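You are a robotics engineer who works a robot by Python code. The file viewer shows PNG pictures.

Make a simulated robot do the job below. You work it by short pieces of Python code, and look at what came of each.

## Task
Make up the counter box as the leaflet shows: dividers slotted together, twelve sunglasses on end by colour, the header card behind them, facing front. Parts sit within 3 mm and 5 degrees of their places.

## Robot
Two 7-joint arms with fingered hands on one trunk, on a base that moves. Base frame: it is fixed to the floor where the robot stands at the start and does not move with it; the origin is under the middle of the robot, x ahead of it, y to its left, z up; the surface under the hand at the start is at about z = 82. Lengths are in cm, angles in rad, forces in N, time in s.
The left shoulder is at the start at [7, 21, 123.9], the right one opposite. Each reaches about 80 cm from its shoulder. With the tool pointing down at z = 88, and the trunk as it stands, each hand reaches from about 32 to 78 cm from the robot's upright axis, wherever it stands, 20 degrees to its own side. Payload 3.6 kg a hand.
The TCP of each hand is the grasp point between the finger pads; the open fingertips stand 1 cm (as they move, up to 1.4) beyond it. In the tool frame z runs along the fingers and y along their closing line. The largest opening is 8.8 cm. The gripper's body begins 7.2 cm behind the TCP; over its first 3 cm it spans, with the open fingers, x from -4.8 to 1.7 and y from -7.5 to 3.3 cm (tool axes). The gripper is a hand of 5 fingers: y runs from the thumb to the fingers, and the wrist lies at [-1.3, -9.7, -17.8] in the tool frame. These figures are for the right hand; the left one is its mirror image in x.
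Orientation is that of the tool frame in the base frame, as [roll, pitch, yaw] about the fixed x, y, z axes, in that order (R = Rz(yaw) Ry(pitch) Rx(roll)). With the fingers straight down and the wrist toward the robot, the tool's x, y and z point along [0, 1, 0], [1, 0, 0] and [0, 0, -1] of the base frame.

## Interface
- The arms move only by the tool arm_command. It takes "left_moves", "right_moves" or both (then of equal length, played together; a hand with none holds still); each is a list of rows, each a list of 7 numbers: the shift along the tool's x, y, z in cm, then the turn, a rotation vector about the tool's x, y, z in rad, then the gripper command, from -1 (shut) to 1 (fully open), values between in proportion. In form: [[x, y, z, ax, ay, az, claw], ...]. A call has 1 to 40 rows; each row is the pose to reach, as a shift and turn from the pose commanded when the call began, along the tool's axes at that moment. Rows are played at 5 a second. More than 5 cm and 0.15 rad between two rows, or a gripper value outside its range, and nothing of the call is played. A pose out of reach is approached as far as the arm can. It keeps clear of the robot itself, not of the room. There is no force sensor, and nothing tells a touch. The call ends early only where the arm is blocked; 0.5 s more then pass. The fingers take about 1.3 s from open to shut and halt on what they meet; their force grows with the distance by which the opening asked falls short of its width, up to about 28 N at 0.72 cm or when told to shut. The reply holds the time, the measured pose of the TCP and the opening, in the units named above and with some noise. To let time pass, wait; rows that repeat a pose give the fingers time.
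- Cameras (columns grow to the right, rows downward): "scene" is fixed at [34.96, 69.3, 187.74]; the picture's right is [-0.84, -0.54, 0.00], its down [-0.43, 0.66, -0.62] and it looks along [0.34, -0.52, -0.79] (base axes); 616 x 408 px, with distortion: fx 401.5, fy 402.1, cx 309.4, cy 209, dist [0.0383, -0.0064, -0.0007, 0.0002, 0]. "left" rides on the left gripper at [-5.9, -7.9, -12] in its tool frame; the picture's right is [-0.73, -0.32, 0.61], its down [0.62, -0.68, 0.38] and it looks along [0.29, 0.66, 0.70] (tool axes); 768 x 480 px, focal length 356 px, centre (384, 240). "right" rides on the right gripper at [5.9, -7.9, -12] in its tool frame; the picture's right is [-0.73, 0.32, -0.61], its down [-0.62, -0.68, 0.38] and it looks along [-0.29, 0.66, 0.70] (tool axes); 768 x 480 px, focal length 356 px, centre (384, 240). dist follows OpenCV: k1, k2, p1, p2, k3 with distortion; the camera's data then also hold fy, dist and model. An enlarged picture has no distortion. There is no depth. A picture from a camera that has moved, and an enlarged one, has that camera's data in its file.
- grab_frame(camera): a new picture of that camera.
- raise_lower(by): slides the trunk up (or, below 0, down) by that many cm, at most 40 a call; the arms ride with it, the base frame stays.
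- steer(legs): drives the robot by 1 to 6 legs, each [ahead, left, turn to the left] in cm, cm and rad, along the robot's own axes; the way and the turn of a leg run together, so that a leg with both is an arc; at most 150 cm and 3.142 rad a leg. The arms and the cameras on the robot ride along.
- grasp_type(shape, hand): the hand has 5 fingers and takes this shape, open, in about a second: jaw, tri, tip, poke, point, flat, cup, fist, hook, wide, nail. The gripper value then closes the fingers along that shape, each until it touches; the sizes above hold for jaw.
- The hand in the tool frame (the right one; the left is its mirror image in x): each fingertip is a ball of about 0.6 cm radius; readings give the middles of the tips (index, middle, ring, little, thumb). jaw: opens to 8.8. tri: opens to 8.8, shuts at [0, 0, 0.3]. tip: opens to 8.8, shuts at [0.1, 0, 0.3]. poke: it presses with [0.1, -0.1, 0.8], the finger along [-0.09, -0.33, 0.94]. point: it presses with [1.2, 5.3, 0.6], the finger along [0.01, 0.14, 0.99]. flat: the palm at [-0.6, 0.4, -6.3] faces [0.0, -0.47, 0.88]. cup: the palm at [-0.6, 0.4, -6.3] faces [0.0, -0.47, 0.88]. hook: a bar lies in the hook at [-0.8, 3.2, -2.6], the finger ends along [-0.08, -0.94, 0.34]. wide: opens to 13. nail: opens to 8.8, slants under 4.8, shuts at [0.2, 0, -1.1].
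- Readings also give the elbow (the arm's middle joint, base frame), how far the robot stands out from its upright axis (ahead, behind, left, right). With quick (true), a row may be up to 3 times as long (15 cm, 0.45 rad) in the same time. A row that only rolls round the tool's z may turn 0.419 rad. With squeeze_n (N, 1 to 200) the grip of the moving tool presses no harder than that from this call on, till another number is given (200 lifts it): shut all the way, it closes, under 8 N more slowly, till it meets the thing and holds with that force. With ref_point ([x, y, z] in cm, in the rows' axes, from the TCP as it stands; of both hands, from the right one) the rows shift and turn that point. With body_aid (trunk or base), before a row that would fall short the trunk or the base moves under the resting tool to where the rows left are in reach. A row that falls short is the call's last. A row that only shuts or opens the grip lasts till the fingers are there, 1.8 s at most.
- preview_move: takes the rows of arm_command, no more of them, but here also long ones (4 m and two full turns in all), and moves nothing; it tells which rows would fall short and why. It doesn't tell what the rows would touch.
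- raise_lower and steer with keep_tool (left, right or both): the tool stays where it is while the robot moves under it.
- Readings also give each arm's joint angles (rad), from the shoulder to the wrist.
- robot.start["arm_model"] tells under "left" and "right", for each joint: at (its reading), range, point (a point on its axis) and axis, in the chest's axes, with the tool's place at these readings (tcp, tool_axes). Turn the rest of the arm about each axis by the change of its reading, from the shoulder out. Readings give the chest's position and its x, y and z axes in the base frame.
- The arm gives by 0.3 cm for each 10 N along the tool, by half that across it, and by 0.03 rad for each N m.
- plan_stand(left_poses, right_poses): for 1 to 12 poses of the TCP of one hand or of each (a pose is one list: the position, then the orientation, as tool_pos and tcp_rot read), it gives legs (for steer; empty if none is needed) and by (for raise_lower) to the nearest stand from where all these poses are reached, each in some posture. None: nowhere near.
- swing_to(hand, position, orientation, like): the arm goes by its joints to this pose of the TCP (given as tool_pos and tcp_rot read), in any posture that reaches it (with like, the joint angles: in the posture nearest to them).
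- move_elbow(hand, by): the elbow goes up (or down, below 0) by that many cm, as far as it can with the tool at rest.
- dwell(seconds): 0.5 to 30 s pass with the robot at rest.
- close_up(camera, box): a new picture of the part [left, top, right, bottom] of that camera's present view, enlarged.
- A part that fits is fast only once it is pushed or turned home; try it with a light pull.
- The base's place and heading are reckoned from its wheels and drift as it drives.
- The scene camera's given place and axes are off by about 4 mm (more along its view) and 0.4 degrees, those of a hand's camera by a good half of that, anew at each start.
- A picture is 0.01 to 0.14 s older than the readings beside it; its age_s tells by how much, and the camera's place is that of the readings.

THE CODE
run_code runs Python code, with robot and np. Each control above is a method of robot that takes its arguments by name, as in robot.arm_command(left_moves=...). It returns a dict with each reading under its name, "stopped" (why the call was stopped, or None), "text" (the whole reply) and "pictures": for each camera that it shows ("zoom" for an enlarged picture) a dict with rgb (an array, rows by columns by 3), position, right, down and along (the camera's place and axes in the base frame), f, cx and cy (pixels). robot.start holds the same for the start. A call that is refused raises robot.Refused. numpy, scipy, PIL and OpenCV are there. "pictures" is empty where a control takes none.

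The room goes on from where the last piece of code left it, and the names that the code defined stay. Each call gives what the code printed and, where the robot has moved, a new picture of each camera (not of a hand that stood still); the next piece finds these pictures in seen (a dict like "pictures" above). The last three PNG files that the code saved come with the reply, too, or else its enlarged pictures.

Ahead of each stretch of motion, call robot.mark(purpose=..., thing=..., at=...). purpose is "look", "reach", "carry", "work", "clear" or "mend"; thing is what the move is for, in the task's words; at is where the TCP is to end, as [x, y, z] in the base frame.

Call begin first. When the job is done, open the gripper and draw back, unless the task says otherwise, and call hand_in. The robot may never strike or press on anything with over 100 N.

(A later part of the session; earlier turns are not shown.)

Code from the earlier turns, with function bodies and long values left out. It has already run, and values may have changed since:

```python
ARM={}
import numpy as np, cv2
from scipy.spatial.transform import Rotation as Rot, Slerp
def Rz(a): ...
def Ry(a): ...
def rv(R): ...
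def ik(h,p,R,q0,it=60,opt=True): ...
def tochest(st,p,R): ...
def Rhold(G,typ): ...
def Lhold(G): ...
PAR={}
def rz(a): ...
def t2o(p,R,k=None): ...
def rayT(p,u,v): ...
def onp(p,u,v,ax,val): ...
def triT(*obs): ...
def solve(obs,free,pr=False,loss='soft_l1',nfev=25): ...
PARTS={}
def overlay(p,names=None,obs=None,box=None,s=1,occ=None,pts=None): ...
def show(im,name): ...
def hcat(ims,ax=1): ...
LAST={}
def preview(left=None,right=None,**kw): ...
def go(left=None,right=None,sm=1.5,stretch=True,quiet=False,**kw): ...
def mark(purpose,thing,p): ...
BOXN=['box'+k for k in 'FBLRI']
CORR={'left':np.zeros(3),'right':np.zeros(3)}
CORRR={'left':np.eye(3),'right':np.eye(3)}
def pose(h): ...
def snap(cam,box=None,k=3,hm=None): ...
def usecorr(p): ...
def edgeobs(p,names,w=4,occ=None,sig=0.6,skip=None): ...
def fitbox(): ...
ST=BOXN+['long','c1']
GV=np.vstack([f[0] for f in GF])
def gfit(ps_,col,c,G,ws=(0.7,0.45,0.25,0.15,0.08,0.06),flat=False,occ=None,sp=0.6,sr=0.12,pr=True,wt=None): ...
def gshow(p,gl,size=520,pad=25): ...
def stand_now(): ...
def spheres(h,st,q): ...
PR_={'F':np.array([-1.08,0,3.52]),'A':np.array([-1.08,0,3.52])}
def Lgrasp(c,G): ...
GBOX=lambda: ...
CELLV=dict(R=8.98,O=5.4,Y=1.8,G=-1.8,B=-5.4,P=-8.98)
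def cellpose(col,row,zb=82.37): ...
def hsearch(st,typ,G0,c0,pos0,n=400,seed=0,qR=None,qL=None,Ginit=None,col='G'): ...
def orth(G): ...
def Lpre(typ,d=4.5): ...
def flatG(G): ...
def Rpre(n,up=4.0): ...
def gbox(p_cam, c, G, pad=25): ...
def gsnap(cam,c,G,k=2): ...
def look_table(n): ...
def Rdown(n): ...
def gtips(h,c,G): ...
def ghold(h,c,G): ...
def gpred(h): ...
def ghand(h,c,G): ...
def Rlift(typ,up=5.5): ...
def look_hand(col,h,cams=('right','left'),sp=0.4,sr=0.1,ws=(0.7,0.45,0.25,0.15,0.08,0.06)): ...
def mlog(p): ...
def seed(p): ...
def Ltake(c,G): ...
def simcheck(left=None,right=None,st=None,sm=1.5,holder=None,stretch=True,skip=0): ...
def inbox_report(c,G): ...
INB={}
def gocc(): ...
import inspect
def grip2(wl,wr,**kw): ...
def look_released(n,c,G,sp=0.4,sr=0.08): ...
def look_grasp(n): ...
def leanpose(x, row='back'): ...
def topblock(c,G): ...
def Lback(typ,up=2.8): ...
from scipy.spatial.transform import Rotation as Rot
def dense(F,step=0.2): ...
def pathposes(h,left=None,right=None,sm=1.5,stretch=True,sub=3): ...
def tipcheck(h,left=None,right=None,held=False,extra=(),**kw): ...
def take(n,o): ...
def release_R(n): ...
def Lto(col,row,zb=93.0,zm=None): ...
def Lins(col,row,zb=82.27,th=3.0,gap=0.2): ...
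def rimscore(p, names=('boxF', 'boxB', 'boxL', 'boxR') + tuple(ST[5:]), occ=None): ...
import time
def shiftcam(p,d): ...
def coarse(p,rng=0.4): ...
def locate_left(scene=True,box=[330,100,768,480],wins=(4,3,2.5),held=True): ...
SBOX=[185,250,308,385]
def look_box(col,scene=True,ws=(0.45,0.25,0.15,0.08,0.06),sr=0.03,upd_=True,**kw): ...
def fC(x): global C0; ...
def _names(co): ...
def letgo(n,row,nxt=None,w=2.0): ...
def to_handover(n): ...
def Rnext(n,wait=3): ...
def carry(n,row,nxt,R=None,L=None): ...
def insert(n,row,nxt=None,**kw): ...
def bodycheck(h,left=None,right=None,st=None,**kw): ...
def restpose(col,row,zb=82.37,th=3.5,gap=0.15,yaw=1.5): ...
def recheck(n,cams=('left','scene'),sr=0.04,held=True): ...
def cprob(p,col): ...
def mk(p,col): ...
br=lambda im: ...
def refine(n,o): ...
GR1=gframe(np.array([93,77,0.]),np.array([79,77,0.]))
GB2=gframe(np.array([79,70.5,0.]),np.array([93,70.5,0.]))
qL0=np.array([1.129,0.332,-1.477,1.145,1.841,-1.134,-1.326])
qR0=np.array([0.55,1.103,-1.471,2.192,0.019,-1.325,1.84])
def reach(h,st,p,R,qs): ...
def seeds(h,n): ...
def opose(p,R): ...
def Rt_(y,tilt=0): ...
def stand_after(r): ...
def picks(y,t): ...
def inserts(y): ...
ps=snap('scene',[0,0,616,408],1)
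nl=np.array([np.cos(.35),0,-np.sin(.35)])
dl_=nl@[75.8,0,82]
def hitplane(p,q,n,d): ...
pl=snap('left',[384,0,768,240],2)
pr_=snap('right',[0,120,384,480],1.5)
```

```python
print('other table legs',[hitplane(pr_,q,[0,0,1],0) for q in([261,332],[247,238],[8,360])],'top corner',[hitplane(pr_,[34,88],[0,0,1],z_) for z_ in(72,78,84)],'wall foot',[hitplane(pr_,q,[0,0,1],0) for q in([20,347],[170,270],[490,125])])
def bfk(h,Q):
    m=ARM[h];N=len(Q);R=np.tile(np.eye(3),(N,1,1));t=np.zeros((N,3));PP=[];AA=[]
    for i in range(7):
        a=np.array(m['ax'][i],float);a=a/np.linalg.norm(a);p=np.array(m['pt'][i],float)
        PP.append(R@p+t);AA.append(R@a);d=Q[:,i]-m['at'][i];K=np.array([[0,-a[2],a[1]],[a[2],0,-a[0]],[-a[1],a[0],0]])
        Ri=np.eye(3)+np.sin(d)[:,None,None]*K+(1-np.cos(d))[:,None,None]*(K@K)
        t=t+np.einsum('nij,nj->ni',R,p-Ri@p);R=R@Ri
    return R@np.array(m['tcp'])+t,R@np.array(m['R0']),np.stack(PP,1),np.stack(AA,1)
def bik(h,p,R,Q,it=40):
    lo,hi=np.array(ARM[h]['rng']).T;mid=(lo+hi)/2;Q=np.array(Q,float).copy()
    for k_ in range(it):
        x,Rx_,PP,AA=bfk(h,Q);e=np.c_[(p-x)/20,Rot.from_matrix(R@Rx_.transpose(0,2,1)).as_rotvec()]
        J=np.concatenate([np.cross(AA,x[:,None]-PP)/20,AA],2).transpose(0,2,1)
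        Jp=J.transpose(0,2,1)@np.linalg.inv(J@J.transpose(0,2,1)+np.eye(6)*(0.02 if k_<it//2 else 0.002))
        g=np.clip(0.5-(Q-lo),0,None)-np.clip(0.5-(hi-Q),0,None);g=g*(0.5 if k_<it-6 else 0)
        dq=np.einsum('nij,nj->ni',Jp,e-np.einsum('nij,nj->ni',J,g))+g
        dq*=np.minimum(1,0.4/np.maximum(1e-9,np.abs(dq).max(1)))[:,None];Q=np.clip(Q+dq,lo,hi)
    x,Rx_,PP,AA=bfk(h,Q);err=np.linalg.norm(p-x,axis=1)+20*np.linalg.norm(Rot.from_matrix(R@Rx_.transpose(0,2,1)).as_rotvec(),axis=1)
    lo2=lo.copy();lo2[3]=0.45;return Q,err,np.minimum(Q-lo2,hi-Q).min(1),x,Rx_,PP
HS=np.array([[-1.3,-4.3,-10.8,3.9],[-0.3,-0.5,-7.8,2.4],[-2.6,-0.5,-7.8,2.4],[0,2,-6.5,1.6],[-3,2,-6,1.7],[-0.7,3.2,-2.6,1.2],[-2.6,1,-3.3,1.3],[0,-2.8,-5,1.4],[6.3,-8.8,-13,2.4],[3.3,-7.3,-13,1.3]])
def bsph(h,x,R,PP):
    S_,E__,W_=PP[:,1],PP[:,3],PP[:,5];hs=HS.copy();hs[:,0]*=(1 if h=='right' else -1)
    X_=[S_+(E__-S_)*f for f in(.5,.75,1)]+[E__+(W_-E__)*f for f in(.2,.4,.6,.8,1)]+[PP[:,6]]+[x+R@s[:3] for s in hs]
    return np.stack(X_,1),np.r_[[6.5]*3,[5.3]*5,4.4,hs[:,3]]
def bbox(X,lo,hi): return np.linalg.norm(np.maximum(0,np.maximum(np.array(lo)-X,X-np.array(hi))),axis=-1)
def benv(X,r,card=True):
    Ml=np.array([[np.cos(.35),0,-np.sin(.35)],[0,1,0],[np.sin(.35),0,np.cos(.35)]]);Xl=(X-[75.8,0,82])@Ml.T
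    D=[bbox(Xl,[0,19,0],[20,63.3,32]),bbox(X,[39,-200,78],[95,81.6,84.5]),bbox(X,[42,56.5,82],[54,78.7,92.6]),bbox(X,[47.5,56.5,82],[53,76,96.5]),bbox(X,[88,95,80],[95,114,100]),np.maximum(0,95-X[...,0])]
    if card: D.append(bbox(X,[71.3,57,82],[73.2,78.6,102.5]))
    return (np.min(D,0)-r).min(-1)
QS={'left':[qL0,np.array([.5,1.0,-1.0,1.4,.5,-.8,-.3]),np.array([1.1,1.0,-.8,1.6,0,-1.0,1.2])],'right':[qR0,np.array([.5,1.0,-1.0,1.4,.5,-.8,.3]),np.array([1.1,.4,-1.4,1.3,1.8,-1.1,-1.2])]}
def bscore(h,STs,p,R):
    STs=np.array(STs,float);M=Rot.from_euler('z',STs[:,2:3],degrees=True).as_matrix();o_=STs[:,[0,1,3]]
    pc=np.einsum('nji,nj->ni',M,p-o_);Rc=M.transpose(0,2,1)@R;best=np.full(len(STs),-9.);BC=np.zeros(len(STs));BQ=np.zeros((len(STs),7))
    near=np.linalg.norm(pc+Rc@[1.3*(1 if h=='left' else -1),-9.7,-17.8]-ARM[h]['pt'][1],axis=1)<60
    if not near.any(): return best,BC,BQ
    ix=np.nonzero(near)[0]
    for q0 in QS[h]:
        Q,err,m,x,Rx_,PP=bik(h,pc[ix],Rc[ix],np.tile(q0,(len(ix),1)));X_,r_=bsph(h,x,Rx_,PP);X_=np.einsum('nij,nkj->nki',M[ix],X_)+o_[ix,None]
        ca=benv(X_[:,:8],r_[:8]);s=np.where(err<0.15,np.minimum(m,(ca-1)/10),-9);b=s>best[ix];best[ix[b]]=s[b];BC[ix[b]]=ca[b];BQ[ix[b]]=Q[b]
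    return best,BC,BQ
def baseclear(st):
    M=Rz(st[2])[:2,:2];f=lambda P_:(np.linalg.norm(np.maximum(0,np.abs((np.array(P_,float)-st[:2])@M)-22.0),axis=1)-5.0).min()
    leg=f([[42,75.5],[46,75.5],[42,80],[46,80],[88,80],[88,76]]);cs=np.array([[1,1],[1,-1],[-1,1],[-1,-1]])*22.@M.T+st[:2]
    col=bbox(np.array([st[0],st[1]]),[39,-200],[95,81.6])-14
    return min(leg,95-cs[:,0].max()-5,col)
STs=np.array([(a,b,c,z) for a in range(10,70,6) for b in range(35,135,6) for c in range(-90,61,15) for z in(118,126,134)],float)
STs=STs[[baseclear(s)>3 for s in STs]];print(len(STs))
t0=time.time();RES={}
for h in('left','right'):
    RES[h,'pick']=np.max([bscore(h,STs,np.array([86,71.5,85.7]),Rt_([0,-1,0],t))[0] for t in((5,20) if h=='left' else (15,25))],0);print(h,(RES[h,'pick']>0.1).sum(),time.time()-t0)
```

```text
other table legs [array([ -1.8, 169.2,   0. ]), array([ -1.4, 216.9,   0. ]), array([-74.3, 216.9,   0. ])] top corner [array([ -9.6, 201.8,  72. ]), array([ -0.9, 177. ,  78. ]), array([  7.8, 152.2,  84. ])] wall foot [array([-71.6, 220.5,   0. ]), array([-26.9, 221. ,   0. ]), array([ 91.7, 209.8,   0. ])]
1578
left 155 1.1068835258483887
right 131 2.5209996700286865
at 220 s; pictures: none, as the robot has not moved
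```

```python
for h in('left','right'):
    RES[h,'pickR']=np.max([bscore(h,STs,np.array([86,76,85.7]),Rt_([0,-1,0],t))[0] for t in((5,20) if h=='left' else (15,25))],0)
    for yi in(-1,1):
        RES[h,'insR',yi]=np.min([bscore(h,STs,np.array(p),Rt_([0,yi,0],3))[0] for p in([51,76.3,96],[51,76.3,107],[45.6,76.3,96])],0)
        RES[h,'insB',yi]=np.min([bscore(h,STs,np.array(p),Rt_([0,yi,0],3))[0] for p in([45.6,61.9,96],[45.6,61.9,107])],0)
for ph,ih in(('right','left'),('left','right')):
    for yi in(-1,1):
        for useB in(1,0):
            s=np.min([RES[ph,'pick'],RES[ph,'pickR'],RES[ih,'insR',yi]]+([RES[ih,'insB',yi]] if useB else []),0);ix=np.argsort(-s)[:5]
            print(ph,'picks',ih,'inserts y',yi,'withB',useB,[(STs[i].astype(int).tolist(),round(s[i],2)) for i in ix if s[i]>-1])
```

```text
right picks left inserts y -1 withB 1 [([58, 125, -90, 118], np.float64(-0.14)), ([52, 119, -75, 126], np.float64(-0.15)), ([58, 119, -90, 126], np.float64(-0.16)), ([64, 119, -90, 126], np.float64(-0.16)), ([64, 119, -90, 118], np.float64(-0.24))]
right picks left inserts y -1 withB 0 [([52, 119, 60, 134], np.float64(0.01)), ([64, 125, -90, 126], np.float64(-0.03)), ([64, 119, -90, 134], np.float64(-0.04)), ([58, 119, -75, 134], np.float64(-0.11)), ([52, 125, -75, 118], np.float64(-0.11))]
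right picks left inserts y 1 withB 1 []
right picks left inserts y 1 withB 0 []
left picks right inserts y -1 withB 1 [([34, 125, -75, 126], np.float64(0.28)), ([28, 125, -75, 118], np.float64(0.26)), ([40, 125, -90, 134], np.float64(0.26)), ([28, 113, -60, 118], np.float64(0.25)), ([34, 119, -75, 126], np.float64(0.23))]
left picks right inserts y -1 withB 0 [([34, 125, -75, 126], np.float64(0.28)), ([28, 125, -75, 118], np.float64(0.26)), ([28, 113, -60, 118], np.float64(0.26)), ([40, 125, -90, 134], np.float64(0.26)), ([34, 119, -75, 126], np.float64(0.23))]
left picks right inserts y 1 withB 1 [([16, 95, -30, 118], np.float64(0.15)), ([52, 113, -30, 134], np.float64(0.1)), ([28, 107, -60, 134], np.float64(0.09)), ([16, 101, -45, 126], np.float64(0.08)), ([22, 107, -45, 126], np.float64(0.05))]
left picks right inserts y 1 withB 0 [([34, 113, -60, 134], np.float64(0.3)), ([28, 107, -60, 134], np.float64(0.3)), ([28, 107, -60, 126], np.float64(0.26)), ([22, 107, -45, 126], np.float64(0.2)), ([22, 107, -60, 134], np.float64(0.2))]
at 220 s; pictures: none, as the robot has not moved
```

```python
STs=np.array([(a,b,c,z) for a in range(22,54,3) for b in range(107,134,3) for c in range(-95,-49,5) for z in(120,125,130,134)],float)
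STs=STs[[baseclear(s)>4 for s in STs]];print(len(STs))
def Ru_(roll): return Ry(roll)@np.c_[[0,-1,0],[-1,0,0],[0,0,-1.]]
print(Ru_(8),np.linalg.det(Ru_(8)))
S_={}
S_['pB']=np.max([bscore('left',STs,np.array([86,71.5,85.7]),Rt_([0,-1,0],t))[0] for t in(5,20)],0)
S_['pR']=np.max([bscore('left',STs,np.array([86,76,85.7]),Rt_([0,-1,0],t))[0] for t in(5,20)],0)
S_['p2']=np.max([bscore('left',STs,np.array([77,70,85.7]),Ru_(3)@Ry(t))[0] for t in(0,15,30,-15,-30)],0)
S_['up']=bscore('left',STs,np.array([82,76,108]),Rt_([0,-1,0],10))[0]
for nm,p in(('rb',[51.2,76.3,96]),('rbu',[51.2,76.3,107]),('rf',[45.8,76.3,96]),('bf',[45.8,61.9,96]),('bfu',[45.8,61.9,107])): S_[nm]=bscore('right',STs,np.array(p),Rt_([0,-1,0],3))[0]
s=np.min(list(S_.values()),0);s2=np.min([v for k_,v in S_.items() if k_!='p2'],0)
for ss in(s,s2):
    for i in np.argsort(-ss)[:8]: print(STs[i],round(baseclear(STs[i]),1),{k_:round(v[i],2) for k_,v in S_.items()})
    print()
```

```text
3016
[[ 0.   -0.99 -0.14]
 [-1.    0.    0.  ]
 [ 0.    0.14 -0.99]] 0.9999999999999998
[ 34. 119. -85. 134.] 12.5 {'pB': np.float64(0.3), 'pR': np.float64(0.41), 'p2': np.float64(0.12), 'up': np.float64(0.13), 'rb': np.float64(0.17), 'rbu': np.float64(0.18), 'rf': np.float64(0.18), 'bf': np.float64(0.35), 'bfu': np.float64(0.39)}
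[ 31. 116. -75. 130.] 10.6 {'pB': np.float64(0.3), 'pR': np.float64(0.38), 'p2': np.float64(0.12), 'up': np.float64(0.4), 'rb': np.float64(0.16), 'rbu': np.float64(0.21), 'rf': np.float64(0.16), 'bf': np.float64(0.33), 'bfu': np.float64(0.35)}
[ 28. 113. -65. 125.] 8.8 {'pB': np.float64(0.3), 'pR': np.float64(0.36), 'p2': np.float64(0.12), 'up': np.float64(0.46), 'rb': np.float64(0.18), 'rbu': np.float64(0.25), 'rf': np.float64(0.16), 'bf': np.float64(0.26), 'bfu': np.float64(0.3)}
[ 34. 116. -85. 134.] 9.6 {'pB': np.float64(0.3), 'pR': np.float64(0.38), 'p2': np.float64(0.12), 'up': np.float64(0.13), 'rb': np.float64(0.12), 'rbu': np.float64(0.13), 'rf': np.float64(0.13), 'bf': np.float64(0.34), 'bfu': np.float64(0.37)}
[ 25. 107. -55. 120.] 4.9 {'pB': np.float64(0.3), 'pR': np.float64(0.37), 'p2': np.float64(0.12), 'up': np.float64(0.45), 'rb': np.float64(0.18), 'rbu': np.float64(0.25), 'rf': np.float64(0.17), 'bf': np.float64(0.2), 'bfu': np.float64(0.22)}
[ 25. 113. -65. 120.] 10.1 {'pB': np.float64(0.3), 'pR': np.float64(0.37), 'p2': np.float64(0.12), 'up': np.float64(0.41), 'rb': np.float64(0.17), 'rbu': np.float64(0.21), 'rf': np.float64(0.24), 'bf': np.float64(0.29), 'bfu': np.float64(0.31)}
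[ 25. 110. -60. 120.] 7.5 {'pB': np.float64(0.3), 'pR': np.float64(0.37), 'p2': np.float64(0.12), 'up': np.float64(0.43), 'rb': np.float64(0.18), 'rbu': np.float64(0.23), 'rf': np.float64(0.23), 'bf': np.float64(0.25), 'bfu': np.float64(0.26)}
[ 31. 116. -80. 130.] 10.4 {'pB': np.float64(0.3), 'pR': np.float64(0.4), 'p2': np.float64(0.12), 'up': np.float64(0.4), 'rb': np.float64(0.15), 'rbu': np.float64(0.14), 'rf': np.float64(0.17), 'bf': np.float64(0.34), 'bfu': np.float64(0.35)}

[ 31. 125. -75. 120.] 19.3 {'pB': np.float64(0.3), 'pR': np.float64(0.3), 'p2': np.float64(-9.0), 'up': np.float64(0.43), 'rb': np.float64(0.29), 'rbu': np.float64(0.32), 'rf': np.float64(0.32), 'bf': np.float64(0.41), 'bfu': np.float64(0.37)}
[ 31. 125. -70. 120.] 19.0 {'pB': np.float64(0.3), 'pR': np.float64(0.3), 'p2': np.float64(-9.0), 'up': np.float64(0.46), 'rb': np.float64(0.29), 'rbu': np.float64(0.32), 'rf': np.float64(0.29), 'bf': np.float64(0.39), 'bfu': np.float64(0.34)}
[ 34. 128. -80. 125.] 21.7 {'pB': np.float64(0.3), 'pR': np.float64(0.32), 'p2': np.float64(-9.0), 'up': np.float64(0.28), 'rb': np.float64(0.31), 'rbu': np.float64(0.34), 'rf': np.float64(0.33), 'bf': np.float64(0.41), 'bfu': np.float64(0.42)}
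[ 34. 131. -80. 120.] 24.6 {'pB': np.float64(0.27), 'pR': np.float64(0.28), 'p2': np.float64(-9.0), 'up': np.float64(0.43), 'rb': np.float64(0.34), 'rbu': np.float64(0.35), 'rf': np.float64(0.37), 'bf': np.float64(0.33), 'bfu': np.float64(0.35)}
[ 31. 125. -75. 125.] 19.3 {'pB': np.float64(0.27), 'pR': np.float64(0.35), 'p2': np.float64(-9.0), 'up': np.float64(0.46), 'rb': np.float64(0.27), 'rbu': np.float64(0.31), 'rf': np.float64(0.29), 'bf': np.float64(0.41), 'bfu': np.float64(0.39)}
[ 31. 122. -75. 120.] 16.4 {'pB': np.float64(0.27), 'pR': np.float64(0.29), 'p2': np.float64(0.12), 'up': np.float64(0.4), 'rb': np.float64(0.28), 'rbu': np.float64(0.32), 'rf': np.float64(0.31), 'bf': np.float64(0.39), 'bfu': np.float64(0.36)}
[ 34. 128. -75. 120.] 21.4 {'pB': np.float64(0.27), 'pR': np.float64(0.27), 'p2': np.float64(-9.0), 'up': np.float64(0.38), 'rb': np.float64(0.32), 'rbu': np.float64(0.35), 'rf': np.float64(0.32), 'bf': np.float64(0.43), 'bfu': np.float64(0.39)}
[ 31. 122. -70. 120.] 16.2 {'pB': np.float64(0.28), 'pR': np.float64(0.29), 'p2': np.float64(-0.07), 'up': np.float64(0.44), 'rb': np.float64(0.28), 'rbu': np.float64(0.32), 'rf': np.float64(0.27), 'bf': np.float64(0.36), 'bfu': np.float64(0.33)}
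at 220 s; pictures: none, as the robot has not moved
```

```python
ST2=np.array([30,119,-73,124.]);PT_=np.array([-0.8,-6.55,3.3])
def one(h,st,p,R):
    s,c_,q=bscore(h,[st],np.array(p,float),R);return s[0],q[0]
QP=one('left',ST2,[86,74,85.7],Rt_([0,-1,0],10));QI=one('right',ST2,[51.2,76.3,107],Rt_([0,-1,0],3));print(QP,QI,baseclear(ST2))
def bclear(a,b): return (np.linalg.norm(a[0][:,:,None]-b[0][:,None],axis=-1)-a[1][:,None]-b[1][None]).min((1,2))
def hsearch2(st,typ,Gp,N=6000,seed=0,c0=None,G0=None,sp=1,sr=1):
    rg=np.random.default_rng(seed);ci,Gi=restpose('R','back',93.3);M=Rz(st[2]);o_=np.array([st[0],st[1],st[3]])
    if G0 is None:
        Gs=(Rot.from_rotvec(rg.normal(size=(N,3))*0.55)*Slerp([0,1],Rot.from_matrix([Gp,Gi]))(rg.uniform(0.1,0.95,N))).as_matrix();cs=rg.uniform([50,66,100],[74,94,113],(N,3))
    else: Gs=(Rot.from_rotvec(rg.normal(size=(N,3))*0.12*sr)*Rot.from_matrix(G0)).as_matrix();cs=c0+rg.normal(size=(N,3))*2*sp
    out={};SP={}
    for h,off,Rl,q0 in(('left',PR_[typ],Rhold(np.eye(3),typ),QP[1]),('right',PT_,Lhold(np.eye(3)),QI[1])):
        p=cs+Gs@off;R=Gs@Rl;Q,err,m,x,Rx_,PP=bik(h,(p-o_)@M,M.T@R,np.tile(q0,(N,1)));X_,r_=bsph(h,x,Rx_,PP)
        body=(bbox(X_[:,3:],[-15,-16,-60],[14,16,12])-r_[3:]).min(1);X_=X_@M.T+o_;SP[h]=(X_,r_)
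        out[h]=(np.where(err<0.15,m,-9),benv(X_,r_),np.abs(Q-q0).sum(1),Q,body)
    sc=bclear(SP['left'],SP['right']);ge=benv(np.einsum('nij,kj->nki',Gs,GV[::40])+cs[:,None],0)
    aL=np.linalg.norm(Rot.from_matrix(Gs@Gp.T).as_rotvec(),axis=1);aR=np.linalg.norm(Rot.from_matrix(Gs@Gi.T).as_rotvec(),axis=1);m=np.minimum(out['left'][0],out['right'][0]);cl=np.min([out['left'][1],out['right'][1],sc+1,ge,out['left'][4],out['right'][4]],0)
    cost=0.5*(aL+aR)+0.08*(out['left'][2]+out['right'][2])+6*np.clip(0.33-m,0,None)+0.4*np.clip(5-cl,0,None)+0.04*np.clip(cs[:,1]-77,0,None)+0.02*(cs[:,2]-100)
    i=int(np.argmin(cost));print(typ,'cost %.2f m %.2f/%.2f clear %.1f (self %.1f) angles %.0f %.0f'%(cost[i],out['left'][0][i],out['right'][0][i],cl[i],sc[i],np.degrees(aL[i]),np.degrees(aR[i])),cs[i].round(1),Gs[i].T.round(2).tolist(),out['left'][3][i].round(2),out['right'][3][i].round(2));return cs[i],Gs[i]
HAND2={}
GRv=np.c_[[1,0,0],[0,1,0],[0,0,1.]]
for key,typ,Gp in(('F','F',GR1[1]),('A','A',GB2[1]),('Fu','F',GRv),('Au','A',Rz(180)@GRv)):
    r_=hsearch2(ST2,typ,Gp);r_=hsearch2(ST2,typ,Gp,N=3000,c0=r_[0],G0=r_[1]);HAND2[key]=r_
```

```text
(np.float64(0.33157103744906413), array([ 1.1 ,  1.02, -1.53,  1.25,  1.2 , -0.51,  0.08])) (np.float64(0.2815478710884322), array([ 2.22, -0.12, -2.17,  1.77,  1.51, -1.11,  2.16])) 13.804345939231219
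F cost 2.33 m 0.43/0.50 clear 5.1 (self 6.5) angles 137 54 [ 55.3  78.8 100.1] [[0.73, -0.68, -0.05], [0.36, 0.44, -0.82], [0.58, 0.59, 0.56]] [ 1.68  1.09 -2.08  1.8  -0.31  0.98  0.21] [ 1.93  0.32 -2.07  1.81  1.5  -0.35  1.31]
F cost 2.25 m 0.38/0.49 clear 5.1 (self 6.5) angles 136 49 [56.2 80.5 98.7] [[0.75, -0.64, -0.12], [0.12, 0.32, -0.94], [0.64, 0.69, 0.32]] [ 1.36  1.19 -1.92  1.77 -0.11  1.03 -0.18] [ 1.99  0.09 -2.05  1.73  1.56 -0.59  1.28]
A cost 1.23 m 0.50/0.50 clear 5.4 (self 8.1) angles 51 43 [ 56.9  72.5 103.6] [[0.1, -0.94, -0.32], [0.66, 0.3, -0.69], [0.75, -0.14, 0.65]] [ 1.32  1.   -1.36  1.69  1.87 -0.91  0.73] [ 2.    0.28 -2.07  1.72  1.34 -0.59  2.24]
A cost 1.15 m 0.73/0.50 clear 5.3 (self 8.1) angles 57 34 [ 55.   72.  102.9] [[0.12, -0.97, -0.21], [0.56, 0.24, -0.79], [0.82, -0.02, 0.57]] [ 1.21  1.05 -1.35  1.78  1.89 -0.66  0.71] [ 2.03  0.26 -2.07  1.76  1.28 -0.69  2.18]
F cost 1.82 m 0.35/0.56 clear 5.4 (self 6.5) angles 64 58 [ 60.7  78.3 100.6] [[0.8, -0.59, -0.1], [0.27, 0.5, -0.82], [0.53, 0.63, 0.56]] [ 1.68  1.16 -2.08  1.71 -0.26  1.06  0.22] [ 1.8   0.15 -1.91  1.48  1.96 -0.53  0.76]
F cost 1.71 m 0.34/0.50 clear 5.0 (self 6.5) angles 71 52 [ 58.4  78.4 100.3] [[0.71, -0.7, 0.01], [0.39, 0.38, -0.84], [0.59, 0.6, 0.54]] [ 1.69  1.1  -2.09  1.72 -0.32  1.08  0.12] [ 1.94  0.23 -2.07  1.78  1.25 -0.35  1.59]
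A cost 1.56 m 0.56/0.39 clear 6.2 (self 8.1) angles 104 26 [ 53.7  76.7 106.2] [[-0.01, -1.0, 0.03], [0.49, -0.03, -0.87], [0.87, 0.0, 0.49]] [ 1.09  1.21 -1.29  1.94  2.3  -0.52  0.18] [ 2.29  0.08 -2.07  2.    1.16 -0.99  2.61]
A cost 1.48 m 0.49/0.34 clear 5.2 (self 8.1) angles 99 24 [ 53.3  74.  106.7] [[-0.21, -0.98, 0.0], [0.38, -0.08, -0.92], [0.9, -0.19, 0.39]] [ 0.95  0.95 -1.02  1.59  2.37 -0.92  0.05] [ 2.34 -0.06 -2.13  1.78  1.48 -1.04  2.49]
at 220 s; pictures: none, as the robot has not moved
```

```python
p0,R0=pose('right');st=stand_now()
Rn=Rz(st[2]-ST2[2])@(HAND2['F'][1]@Lhold(np.eye(3)));print(Rn)
R=[dict(p=p0-4.5*R0[:,2],v=2.6),dict(p=np.array([51,37,114.]),R=Rn,w=3.0,v=2.4)]
L=Lto('P','back',93.5);preview(L,R)
carry('P1','back',None,R=R,L=L)
```

```text
[[-0.76  0.56 -0.33]
 [ 0.57  0.82  0.09]
 [ 0.32 -0.12 -0.94]]
11 rows; every row is in reach
left fingertips at the last pose, as now bent (base frame): [[68.3, 32.5, 106.7], [69.6, 31.9, 106.6], [71.2, 33.0, 112.6], [72.1, 32.7, 113.1], [69.8, 34.5, 106.8]]
right fingertips at the last pose, as now bent (base frame): [[62.8, 15.5, 113.6], [63.4, 14.3, 113.1], [62.9, 10.5, 117.8], [63.5, 9.5, 118.0], [58.9, 12.4, 114.0]]
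sim min [Lmarg Lenv Rmarg Renv self g-hand g-env] [ 0.32 11.42  0.21 10.63  8.34  0.61  0.95] at [ 0  0 10  0  0  0 10] of 11
left tips/held vs standing pairs: min [9.73 1.18] at [33 33] of 34 start [12.71 10.82]
t 222.7
left [ 51.18  58.39 107.05] y [0.022, -1.0, -0.008] z [0.058, 0.01, -0.998] w 1.17 q [1.286, 0.178, -1.473, 1.443, 1.696, -1.073, -0.826]
right [ 50.96  36.95 113.96] y [0.562, 0.819, -0.119] z [-0.329, 0.089, -0.94] w 3.18 q [-0.583, 1.335, 0.628, 2.152, 1.772, -1.204, -0.044]
box edges [14, 12] rms 0.47 corr [ 0.07 -0.02  0.05] [47.969, 67.614, 0.013]
by the hand: centre [  2.09  -8.85 100.35] low part u 0.15..4.34 v -10.07..-7.69 zmin 93.35 rot [ 0.1 -2.   1.6]
gfit [('left', '148/260', 0.039), ('scene', '130/260', 0.056)] moved [0.16, 0.01, -0.04] [0.1, -1.5, 1.2] sd [0.01, 0.01, 0.03] [0.1, 0.1, 0.3]
centre [  2.24  -8.86 100.29] low part u 0.37..4.66 v -10.11..-7.65 zmin 93.32 rot [ 0.1 -3.5  2.9]
at 223 s; pictures: scene, right, left, a.png
```

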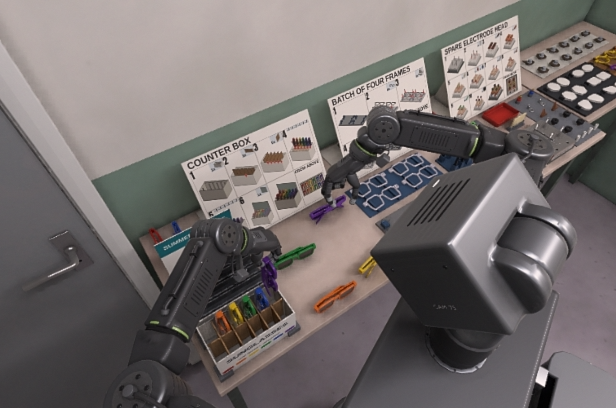

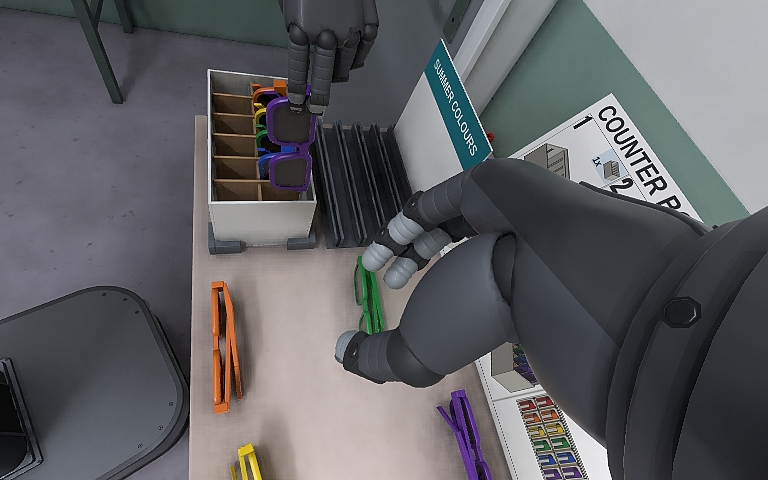

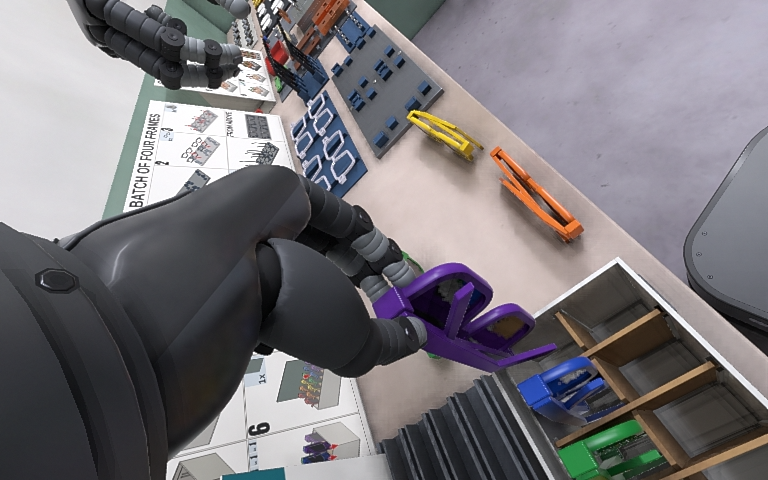

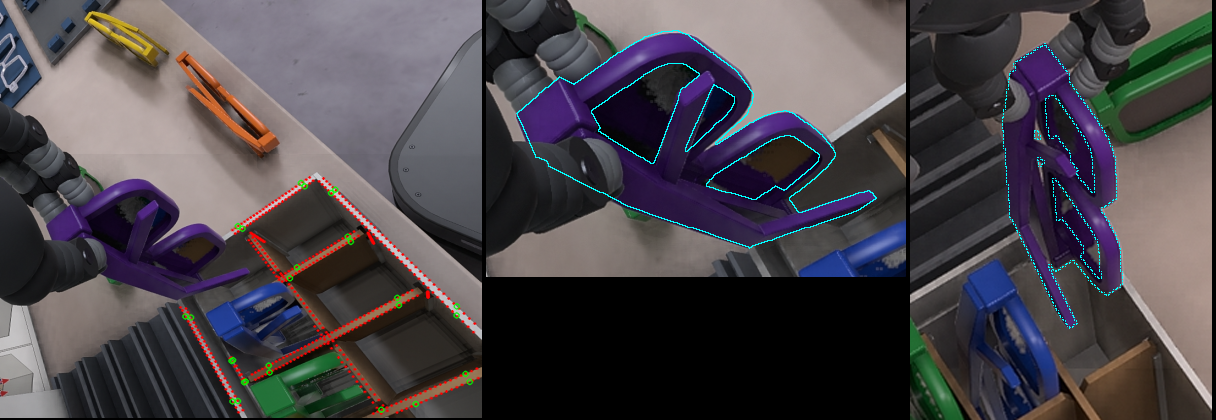

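```python
def locate_cam(cam,box,k=2,held=None,wins=(4,3,2.5),rng=0.6,names=None):
    CORR[cam][:]=0;CORRR[cam]=np.eye(3);p=snap(cam,box,k);p['hm']='half';shiftcam(p,coarse(p,rng));occ=list(ST)
    if held:
        c,G=gpred(held);PARTS['held']=lambda P_,c=c,G=G:(G,c+G@[-1.15,0,2.05],np.array([1.35,7.1,2.2]));occ+=['held']
    for k_,(R_,c_,h_) in enumerate(gocc()): PARTS['g%d'%k_]=lambda P_,a=(R_,c_,h_):a
    occ+=['g%d'%k_ for k_ in range(len(INB))]
    for w in wins:
        Es=edgeobs(p,names or (BOXN+ST[6:]),w,occ=occ,sig=max(.6,w/5),skip=lambda n,ax,s1,s2:((ax==2 or s2<0) and not (n.startswith('box') and ax==2)))
        Es=[o_ if o_[2].info[0].startswith('box') else o_[:4]+(o_[4]*2.5,) for o_ in Es];rr=solve(Es,[p['pid']])
    usecorr(p);print(cam,'box edges',len(Es),'rms %.2f'%np.sqrt(np.mean(rr**2)),'corr',CORR[cam].round(2),np.degrees(rv(CORRR[cam])).round(2))
    return p,overlay(p,ST,Es,s=420/p['rgb'].shape[0],occ=occ)
pr_,im=locate_cam('right',[195,50,345,260],4,held='left')
c,G=gpred('left');c1,G1,_=gfit([pr_],'P',c,G,sp=0.1,sr=0.04,ws=(0.45,0.25,0.15,0.08,0.06));inbox_report(c1,G1)
show(hcat([im,gshow(pr_,[(c1,G1)],420)]),'b.png')
```

```text
right box edges 21 rms 0.57 corr [-0.06  0.05  0.01] [0.07 0.09 0.03]
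gfit [('right', '119/260', 0.038)] moved [0.08, -0.07, 0.01] [0.3, -1.4, -1.4] sd [0.02, 0.06, 0.07] [0.2, 0.2, 0.6]
centre [  2.33  -8.91 100.29] low part u 0.50..4.87 v -10.11..-7.74 zmin 93.33 rot [ 0.4 -4.9  1.4]
at 223 s; pictures: b.png
```

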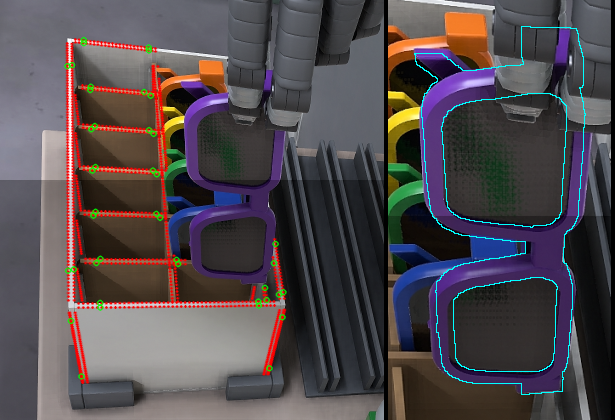

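```python
pr2=snap('right',[250,80,335,200],6);pr2['hm']='half'
c,G=gpred('left');print(pr2['rgb'].shape)
show(hcat([gshow(pr2,[(c,G)],640,40),mk(pr2,'P')[:,:520]]),'b.png')
```

```text
(720, 768, 3)
at 223 s; pictures: b.png
```

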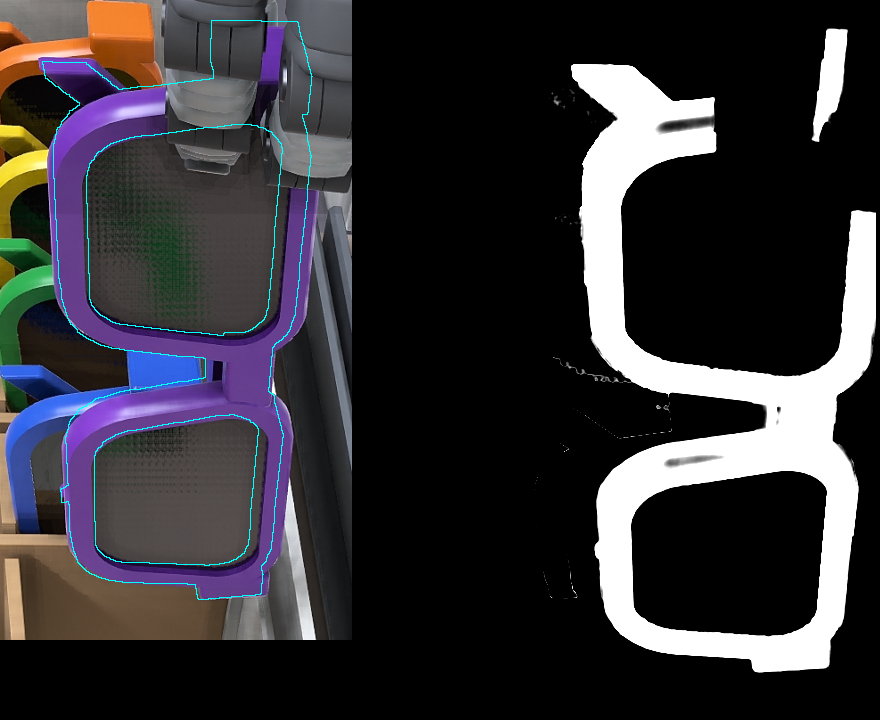

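```python
CELLV['P']=-8.93;CELLV['R']=8.96
P=insert('P1','back',None,zb=82.35)
```

```text
left tips/held vs standing pairs: min [0.81 1.01] at [30  0] of 31 start [9.56 1.01]
t 225.4
left [50.68 58.23 96.11] y [-0.004, -1.0, -0.007] z [0.052, 0.007, -0.999] w 1.12 q [1.108, 0.117, -1.543, 1.241, 1.665, -0.972, -1.044]
right [ 50.91  37.03 113.97] y [0.561, 0.819, -0.119] z [-0.332, 0.091, -0.939] w 3.18 q [-0.579, 1.337, 0.63, 2.15, 1.775, -1.208, -0.042]
box edges [13, 7] rms 0.69 corr [ 0.14  0.08 -0.03] [47.965, 67.613, 0.013]
by the hand: centre [ 1.92 -8.91 89.3 ] low part u 0.01..4.25 v -10.12..-7.75 zmin 82.32 rot [ 0.  -2.8  1.4]
gfit [('left', '107/246', 0.033), ('scene', '94/208', 0.053)] moved [-0.08, -0.09, -0.1] [-0.2, 2.0, -2.3] sd [0.05, 0.02, 0.02] [0.2, 0.5, 0.4]
centre [ 1.85 -8.98 89.22] low part u -0.18..3.95 v -10.20..-7.80 zmin 82.21 rot [-0.2 -0.8 -0.9]
at 225 s; pictures: scene, left, a.png
```

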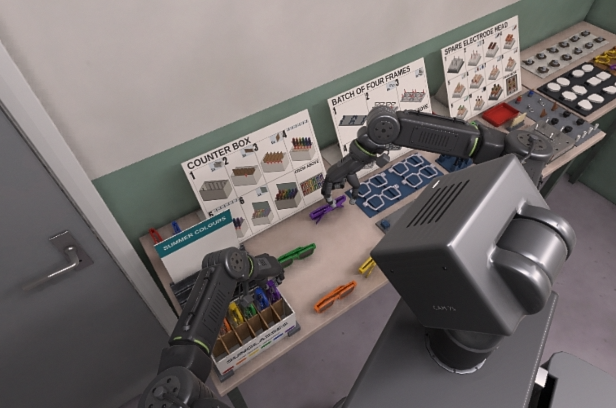

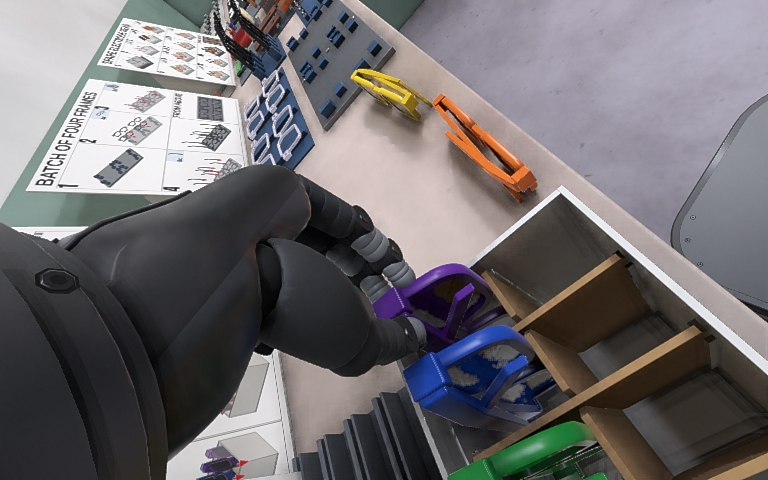

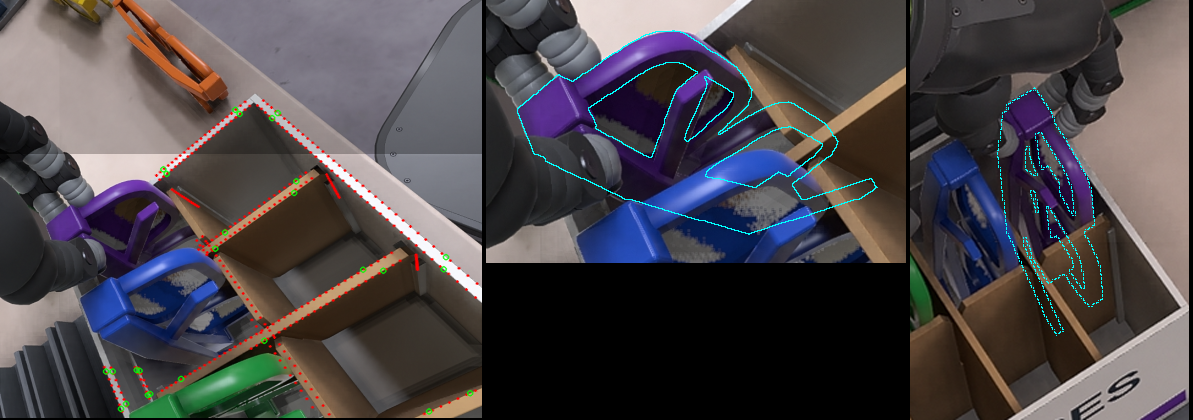

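```python
pr2=snap('right',[245,110,335,215],6);pr2['hm']='half';c,G=gpred('left')
im1=gshow(pr2,[(c,G)],520,40)
letgo('P1','back',None,w=2.1)
pr3=snap('right',[245,110,335,215],6)
show(hcat([im1,gshow(pr3,[INB['P1']],520,40),pr2['rgb'][:,:540],pr3['rgb'][:,:540]]),'b.png')
```

```text
t 227.1
left [50.77 58.29 96.06] y [-0.003, -1.0, -0.007] z [0.048, 0.007, -0.999] w 2.03 q [1.108, 0.115, -1.541, 1.241, 1.663, -0.972, -1.042]
right [ 50.91  37.03 113.97] y [0.561, 0.819, -0.119] z [-0.332, 0.091, -0.939] w 3.18 q [-0.579, 1.337, 0.63, 2.15, 1.775, -1.208, -0.042]
gfit [('left', '110/234', 0.033), ('scene', '90/225', 0.054)] moved [-0.14, -0.11, -0.19] [0.4, 1.5, -1.7] sd [0.05, 0.02, 0.02] [0.2, 0.5, 0.4]
centre [ 1.9  -9.02 89.15] low part u -0.09..4.10 v -10.22..-7.76 zmin 82.14 rot [ 0.4 -2.  -1.7]
top block [ 2.87 -9.65 96.2 ]
at 227 s; pictures: scene, left, a.png
```

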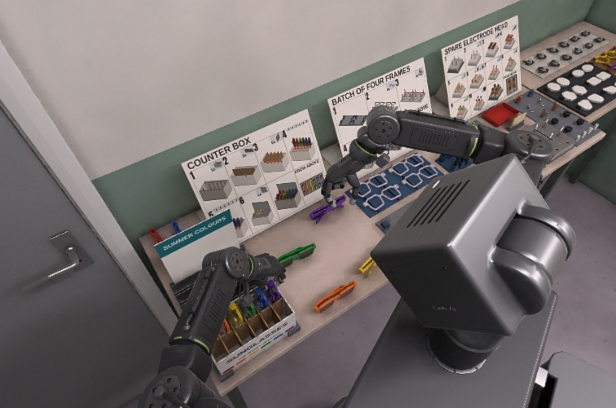

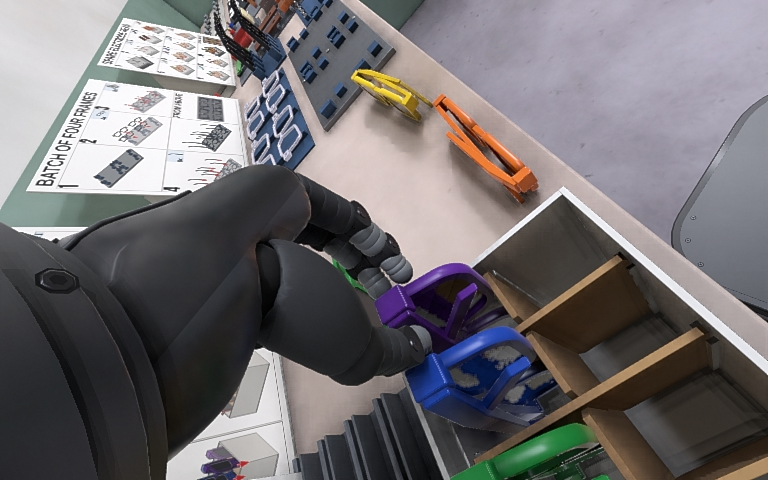

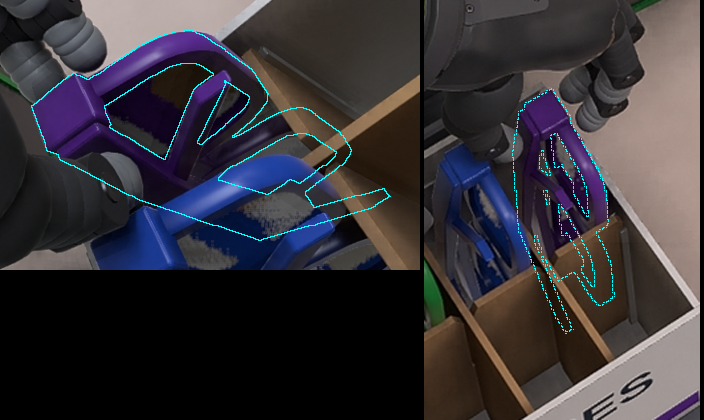

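```python
c,G=INB['P1'];pr3['hm']='half';ob=[PARTS[n_](PAR) for n_ in ST]
show(hcat([im1,gshow(pr3,[leanpose([-8.98,2,0,0])],520,40),gshow(pr3,[leanpose([-8.98,4,0,0])],520,40)]),'b.png');show(pr3['rgb'],'c.png')
```

```text
at 227 s; pictures: b.png, c.png
```

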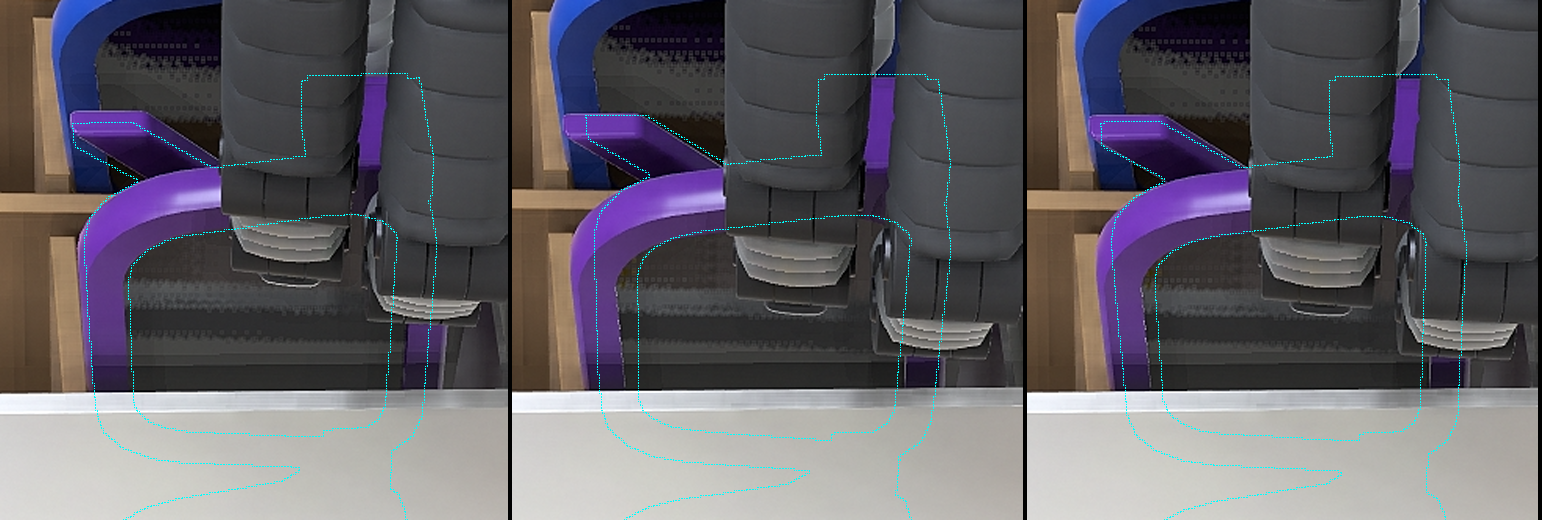

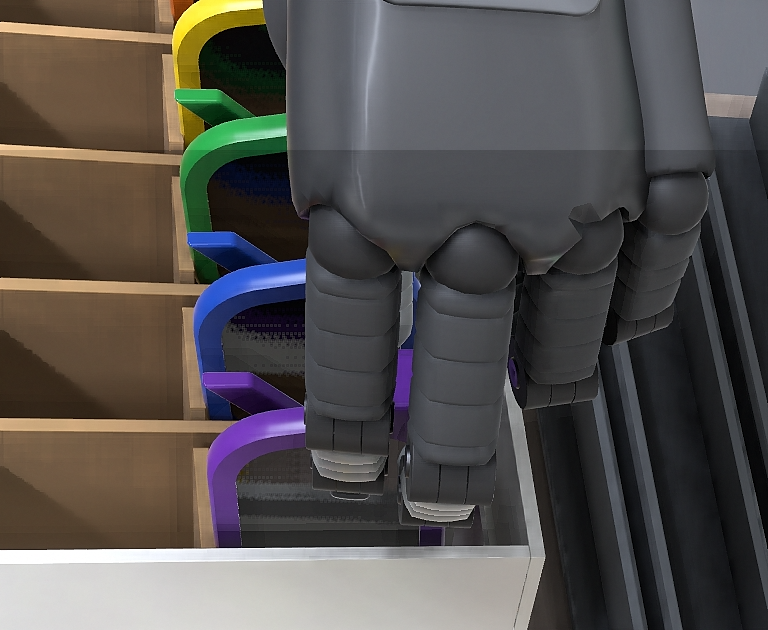

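```python
INB['P1']=leanpose([-8.98,3.7,0,0]);INB['B1']=leanpose([-5.5,4.0,0,-1])
st=np.array(stand_now());p0,R0=pose('left');Rn=Rz(st[2]-ST2[2])@Rt_([0,-1,0],10);pn=np.r_[st[:2],119]+Rz(st[2])@[44,12,0]
L=[dict(p=p0+[0,0,3.0],v=2.0),dict(p=p0+[-1,3,10],R=Slerp([0,1],Rot.from_matrix([R0,Rn]))(0.2).as_matrix(),w=3.4),dict(p=pn,R=Rn)]
preview(L);s=simcheck(L);t_=tipcheck('left',L);bodycheck('left',L)
def arcleg(s0,s1):
    dth=np.radians(s1[2]-s0[2]);ch=(Rz(s0[2]+(s1[2]-s0[2])/2).T@np.r_[np.array(s1[:2])-s0[:2],0])[:2];k_=(dth/2)/np.sin(dth/2) if abs(dth)>1e-6 else 1
    return [float(ch[0]*k_),float(ch[1]*k_),float(dth)]
def arcpath(s0,leg,n=20):
    p=np.array(s0[:2],float);h_=np.radians(s0[2]);out=[]
    for i in range(n):
        p=p+rz(h_+leg[2]/n/2)[:2,:2]@np.array(leg[:2])/n;h_+=leg[2]/n;out.append(np.r_[p,np.degrees(h_),s0[3]])
    return np.array(out)
leg=arcleg(st,ST2);print(leg);AP=arcpath(st,leg)
qL=ik('left',*tochest(st,pn,Rn),np.array(LAST['left_joint angles']))[0];qR=np.array(LAST['right_joint angles'])
for s_ in AP[::2]: print(s_.round(0),'base %.1f'%baseclear(s_),'L %.1f R %.1f'%(benv(*spheres('left',s_,qL)),benv(*spheres('right',s_,qR))))
```

```text
16 rows; every row is in reach
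left fingertips at the last pose, as now bent (base frame): [[70.2, 56.3, 118.5], [70.7, 57.6, 118.6], [68.7, 58.7, 123.9], [68.8, 59.5, 124.6], [67.3, 57.9, 118.6]]
sim min [Lmarg Lenv Rmarg Renv self g-hand g-env] [ 0.17  1.99  0.21 25.16 17.65] at [15  0  0  0  2] of 16
left tips/held vs standing pairs: min [0.23] at [0] of 49 start [0.23]
left body vs standing pairs [2.1, 2.6, 4.1, 6.1, 8.6, 10.9, 12.4, 13.7, 15.1, 16.5, 17.7, 18.9, 20.2, 21.8, 23.5, 25.2, 26.0]
[-6.666603699454905, 80.31388495939326, -1.6779596775016785]
[  4.  56.  18. 134.] base 15.7 L 24.6 R 25.4
[  1.  63.   9. 134.] base 15.3 L 24.6 R 25.6
[ -0.  71.  -1. 134.] base 15.0 L 24.6 R 26.1
[  0.  79. -11. 134.] base 14.1 L 24.6 R 27.3
[  1.  87. -20. 134.] base 13.5 L 24.6 R 28.8
[  4.  95. -30. 134.] base 13.1 L 24.5 R 30.0
[  8. 102. -39. 134.] base 12.8 L 24.4 R 31.8
[ 13. 108. -49. 134.] base 12.8 L 24.3 R 33.9
[ 19. 113. -59. 134.] base 13.1 L 20.3 R 35.7
[ 26. 117. -68. 134.] base 13.5 L 14.6 R 36.8
at 227 s; pictures: scene
```

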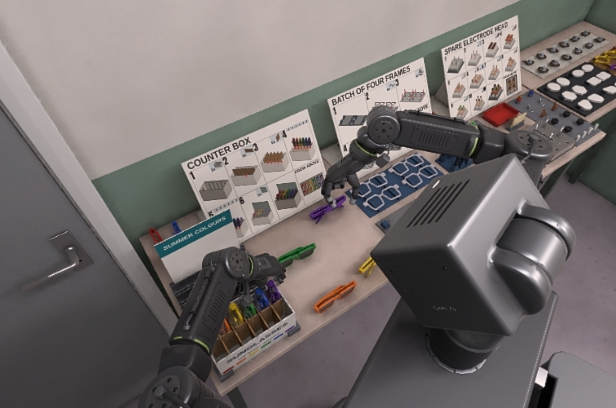

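```python
mark('clear','purple sunglasses',pn);go(L)
fitbox();pr_,im=locate_cam('right',[195,50,345,260],4)
ims=[]
for n in('O2','Y1','G2','B1','P1'): recheck(n,cams=('right','scene'),sr=0.03,held=False)
pr3=snap('right',[235,70,335,215],5);ps=snap('scene',SBOX,5)
show(hcat([gshow(pr3,list(INB.values()),620,40),gshow(ps,list(INB.values()),620,60)]),'b.png')
```

```text
t 231.0
left [ 41.25  80.37 118.76] y [0.994, 0.109, -0.001] z [-0.019, 0.166, -0.986] w 3.27 q [1.784, 0.836, -1.695, 2.337, 1.035, -1.414, 1.215]
right [ 50.88  37.05 113.97] y [0.561, 0.819, -0.119] z [-0.33, 0.09, -0.94] w 3.18 q [-0.616, 1.346, 0.646, 2.147, 1.778, -1.187, -0.052]
box [47.967, 67.613, 0.013] shift [0.003, 0.001, -0.0] 10 rms 0.29
right box edges 22 rms 0.56 corr [-0.05  0.06 -0.02] [0.09 0.16 0.05]
gfit [('right', '89/142', 0.052), ('scene', '21/260', 0.027)] moved [-0.12, 0.03, 0.03] [0.5, 0.9, 0.4] sd [0.03, 0.03, 0.03] [0.3, 0.2, 0.5]
O2 centre [ 2.02  5.38 89.31] low part u 0.12..4.40 v 4.26..6.65 zmin 82.33 rot [ 0.8 -3.9 -0.7]
gfit [('right', '82/140', 0.06), ('scene', '73/260', 0.046)] moved [-0.24, 0.06, 0.2] [-0.4, 2.3, 1.9] sd [0.05, 0.01, 0.02] [0.2, 0.4, 0.4]
Y1 centre [ 1.83  1.8  89.26] low part u -0.16..4.00 v 0.63..2.98 zmin 82.26 rot [ 0.1 -1.4 -0.2]
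gfit [('right', '54/139', 0.063), ('scene', '77/255', 0.049)] moved [-0.32, 0.03, 0.22] [0.0, 2.0, 0.7] sd [0.03, 0.01, 0.02] [0.1, 0.3, 0.3]
G2 centre [ 1.69 -1.79 89.3 ] low part u -0.31..3.84 v -2.99..-0.62 zmin 82.30 rot [-0.1 -1.3 -0.6]
gfit [('right', '56/145', 0.056), ('scene', '124/244', 0.049)] moved [-0.28, -0.06, 0.03] [-0.1, 2.1, -0.5] sd [0.04, 0.01, 0.02] [0.1, 0.4, 0.3]
B1 centre [ 1.79 -5.55 89.37] low part u -0.20..3.99 v -6.78..-4.34 zmin 82.37 rot [-0.1 -1.9 -1.5]
gfit [('right', '84/210', 0.061), ('scene', '109/227', 0.052)] moved [-0.31, -0.02, -0.03] [0.3, 3.1, -1.2] sd [0.03, 0.02, 0.02] [0.2, 0.3, 0.3]
P1 centre [ 1.74 -8.99 89.31] low part u -0.30..3.82 v -10.17..-7.75 zmin 82.29 rot [ 0.3 -0.6 -1.2]
at 231 s; pictures: scene, left, b.png
```

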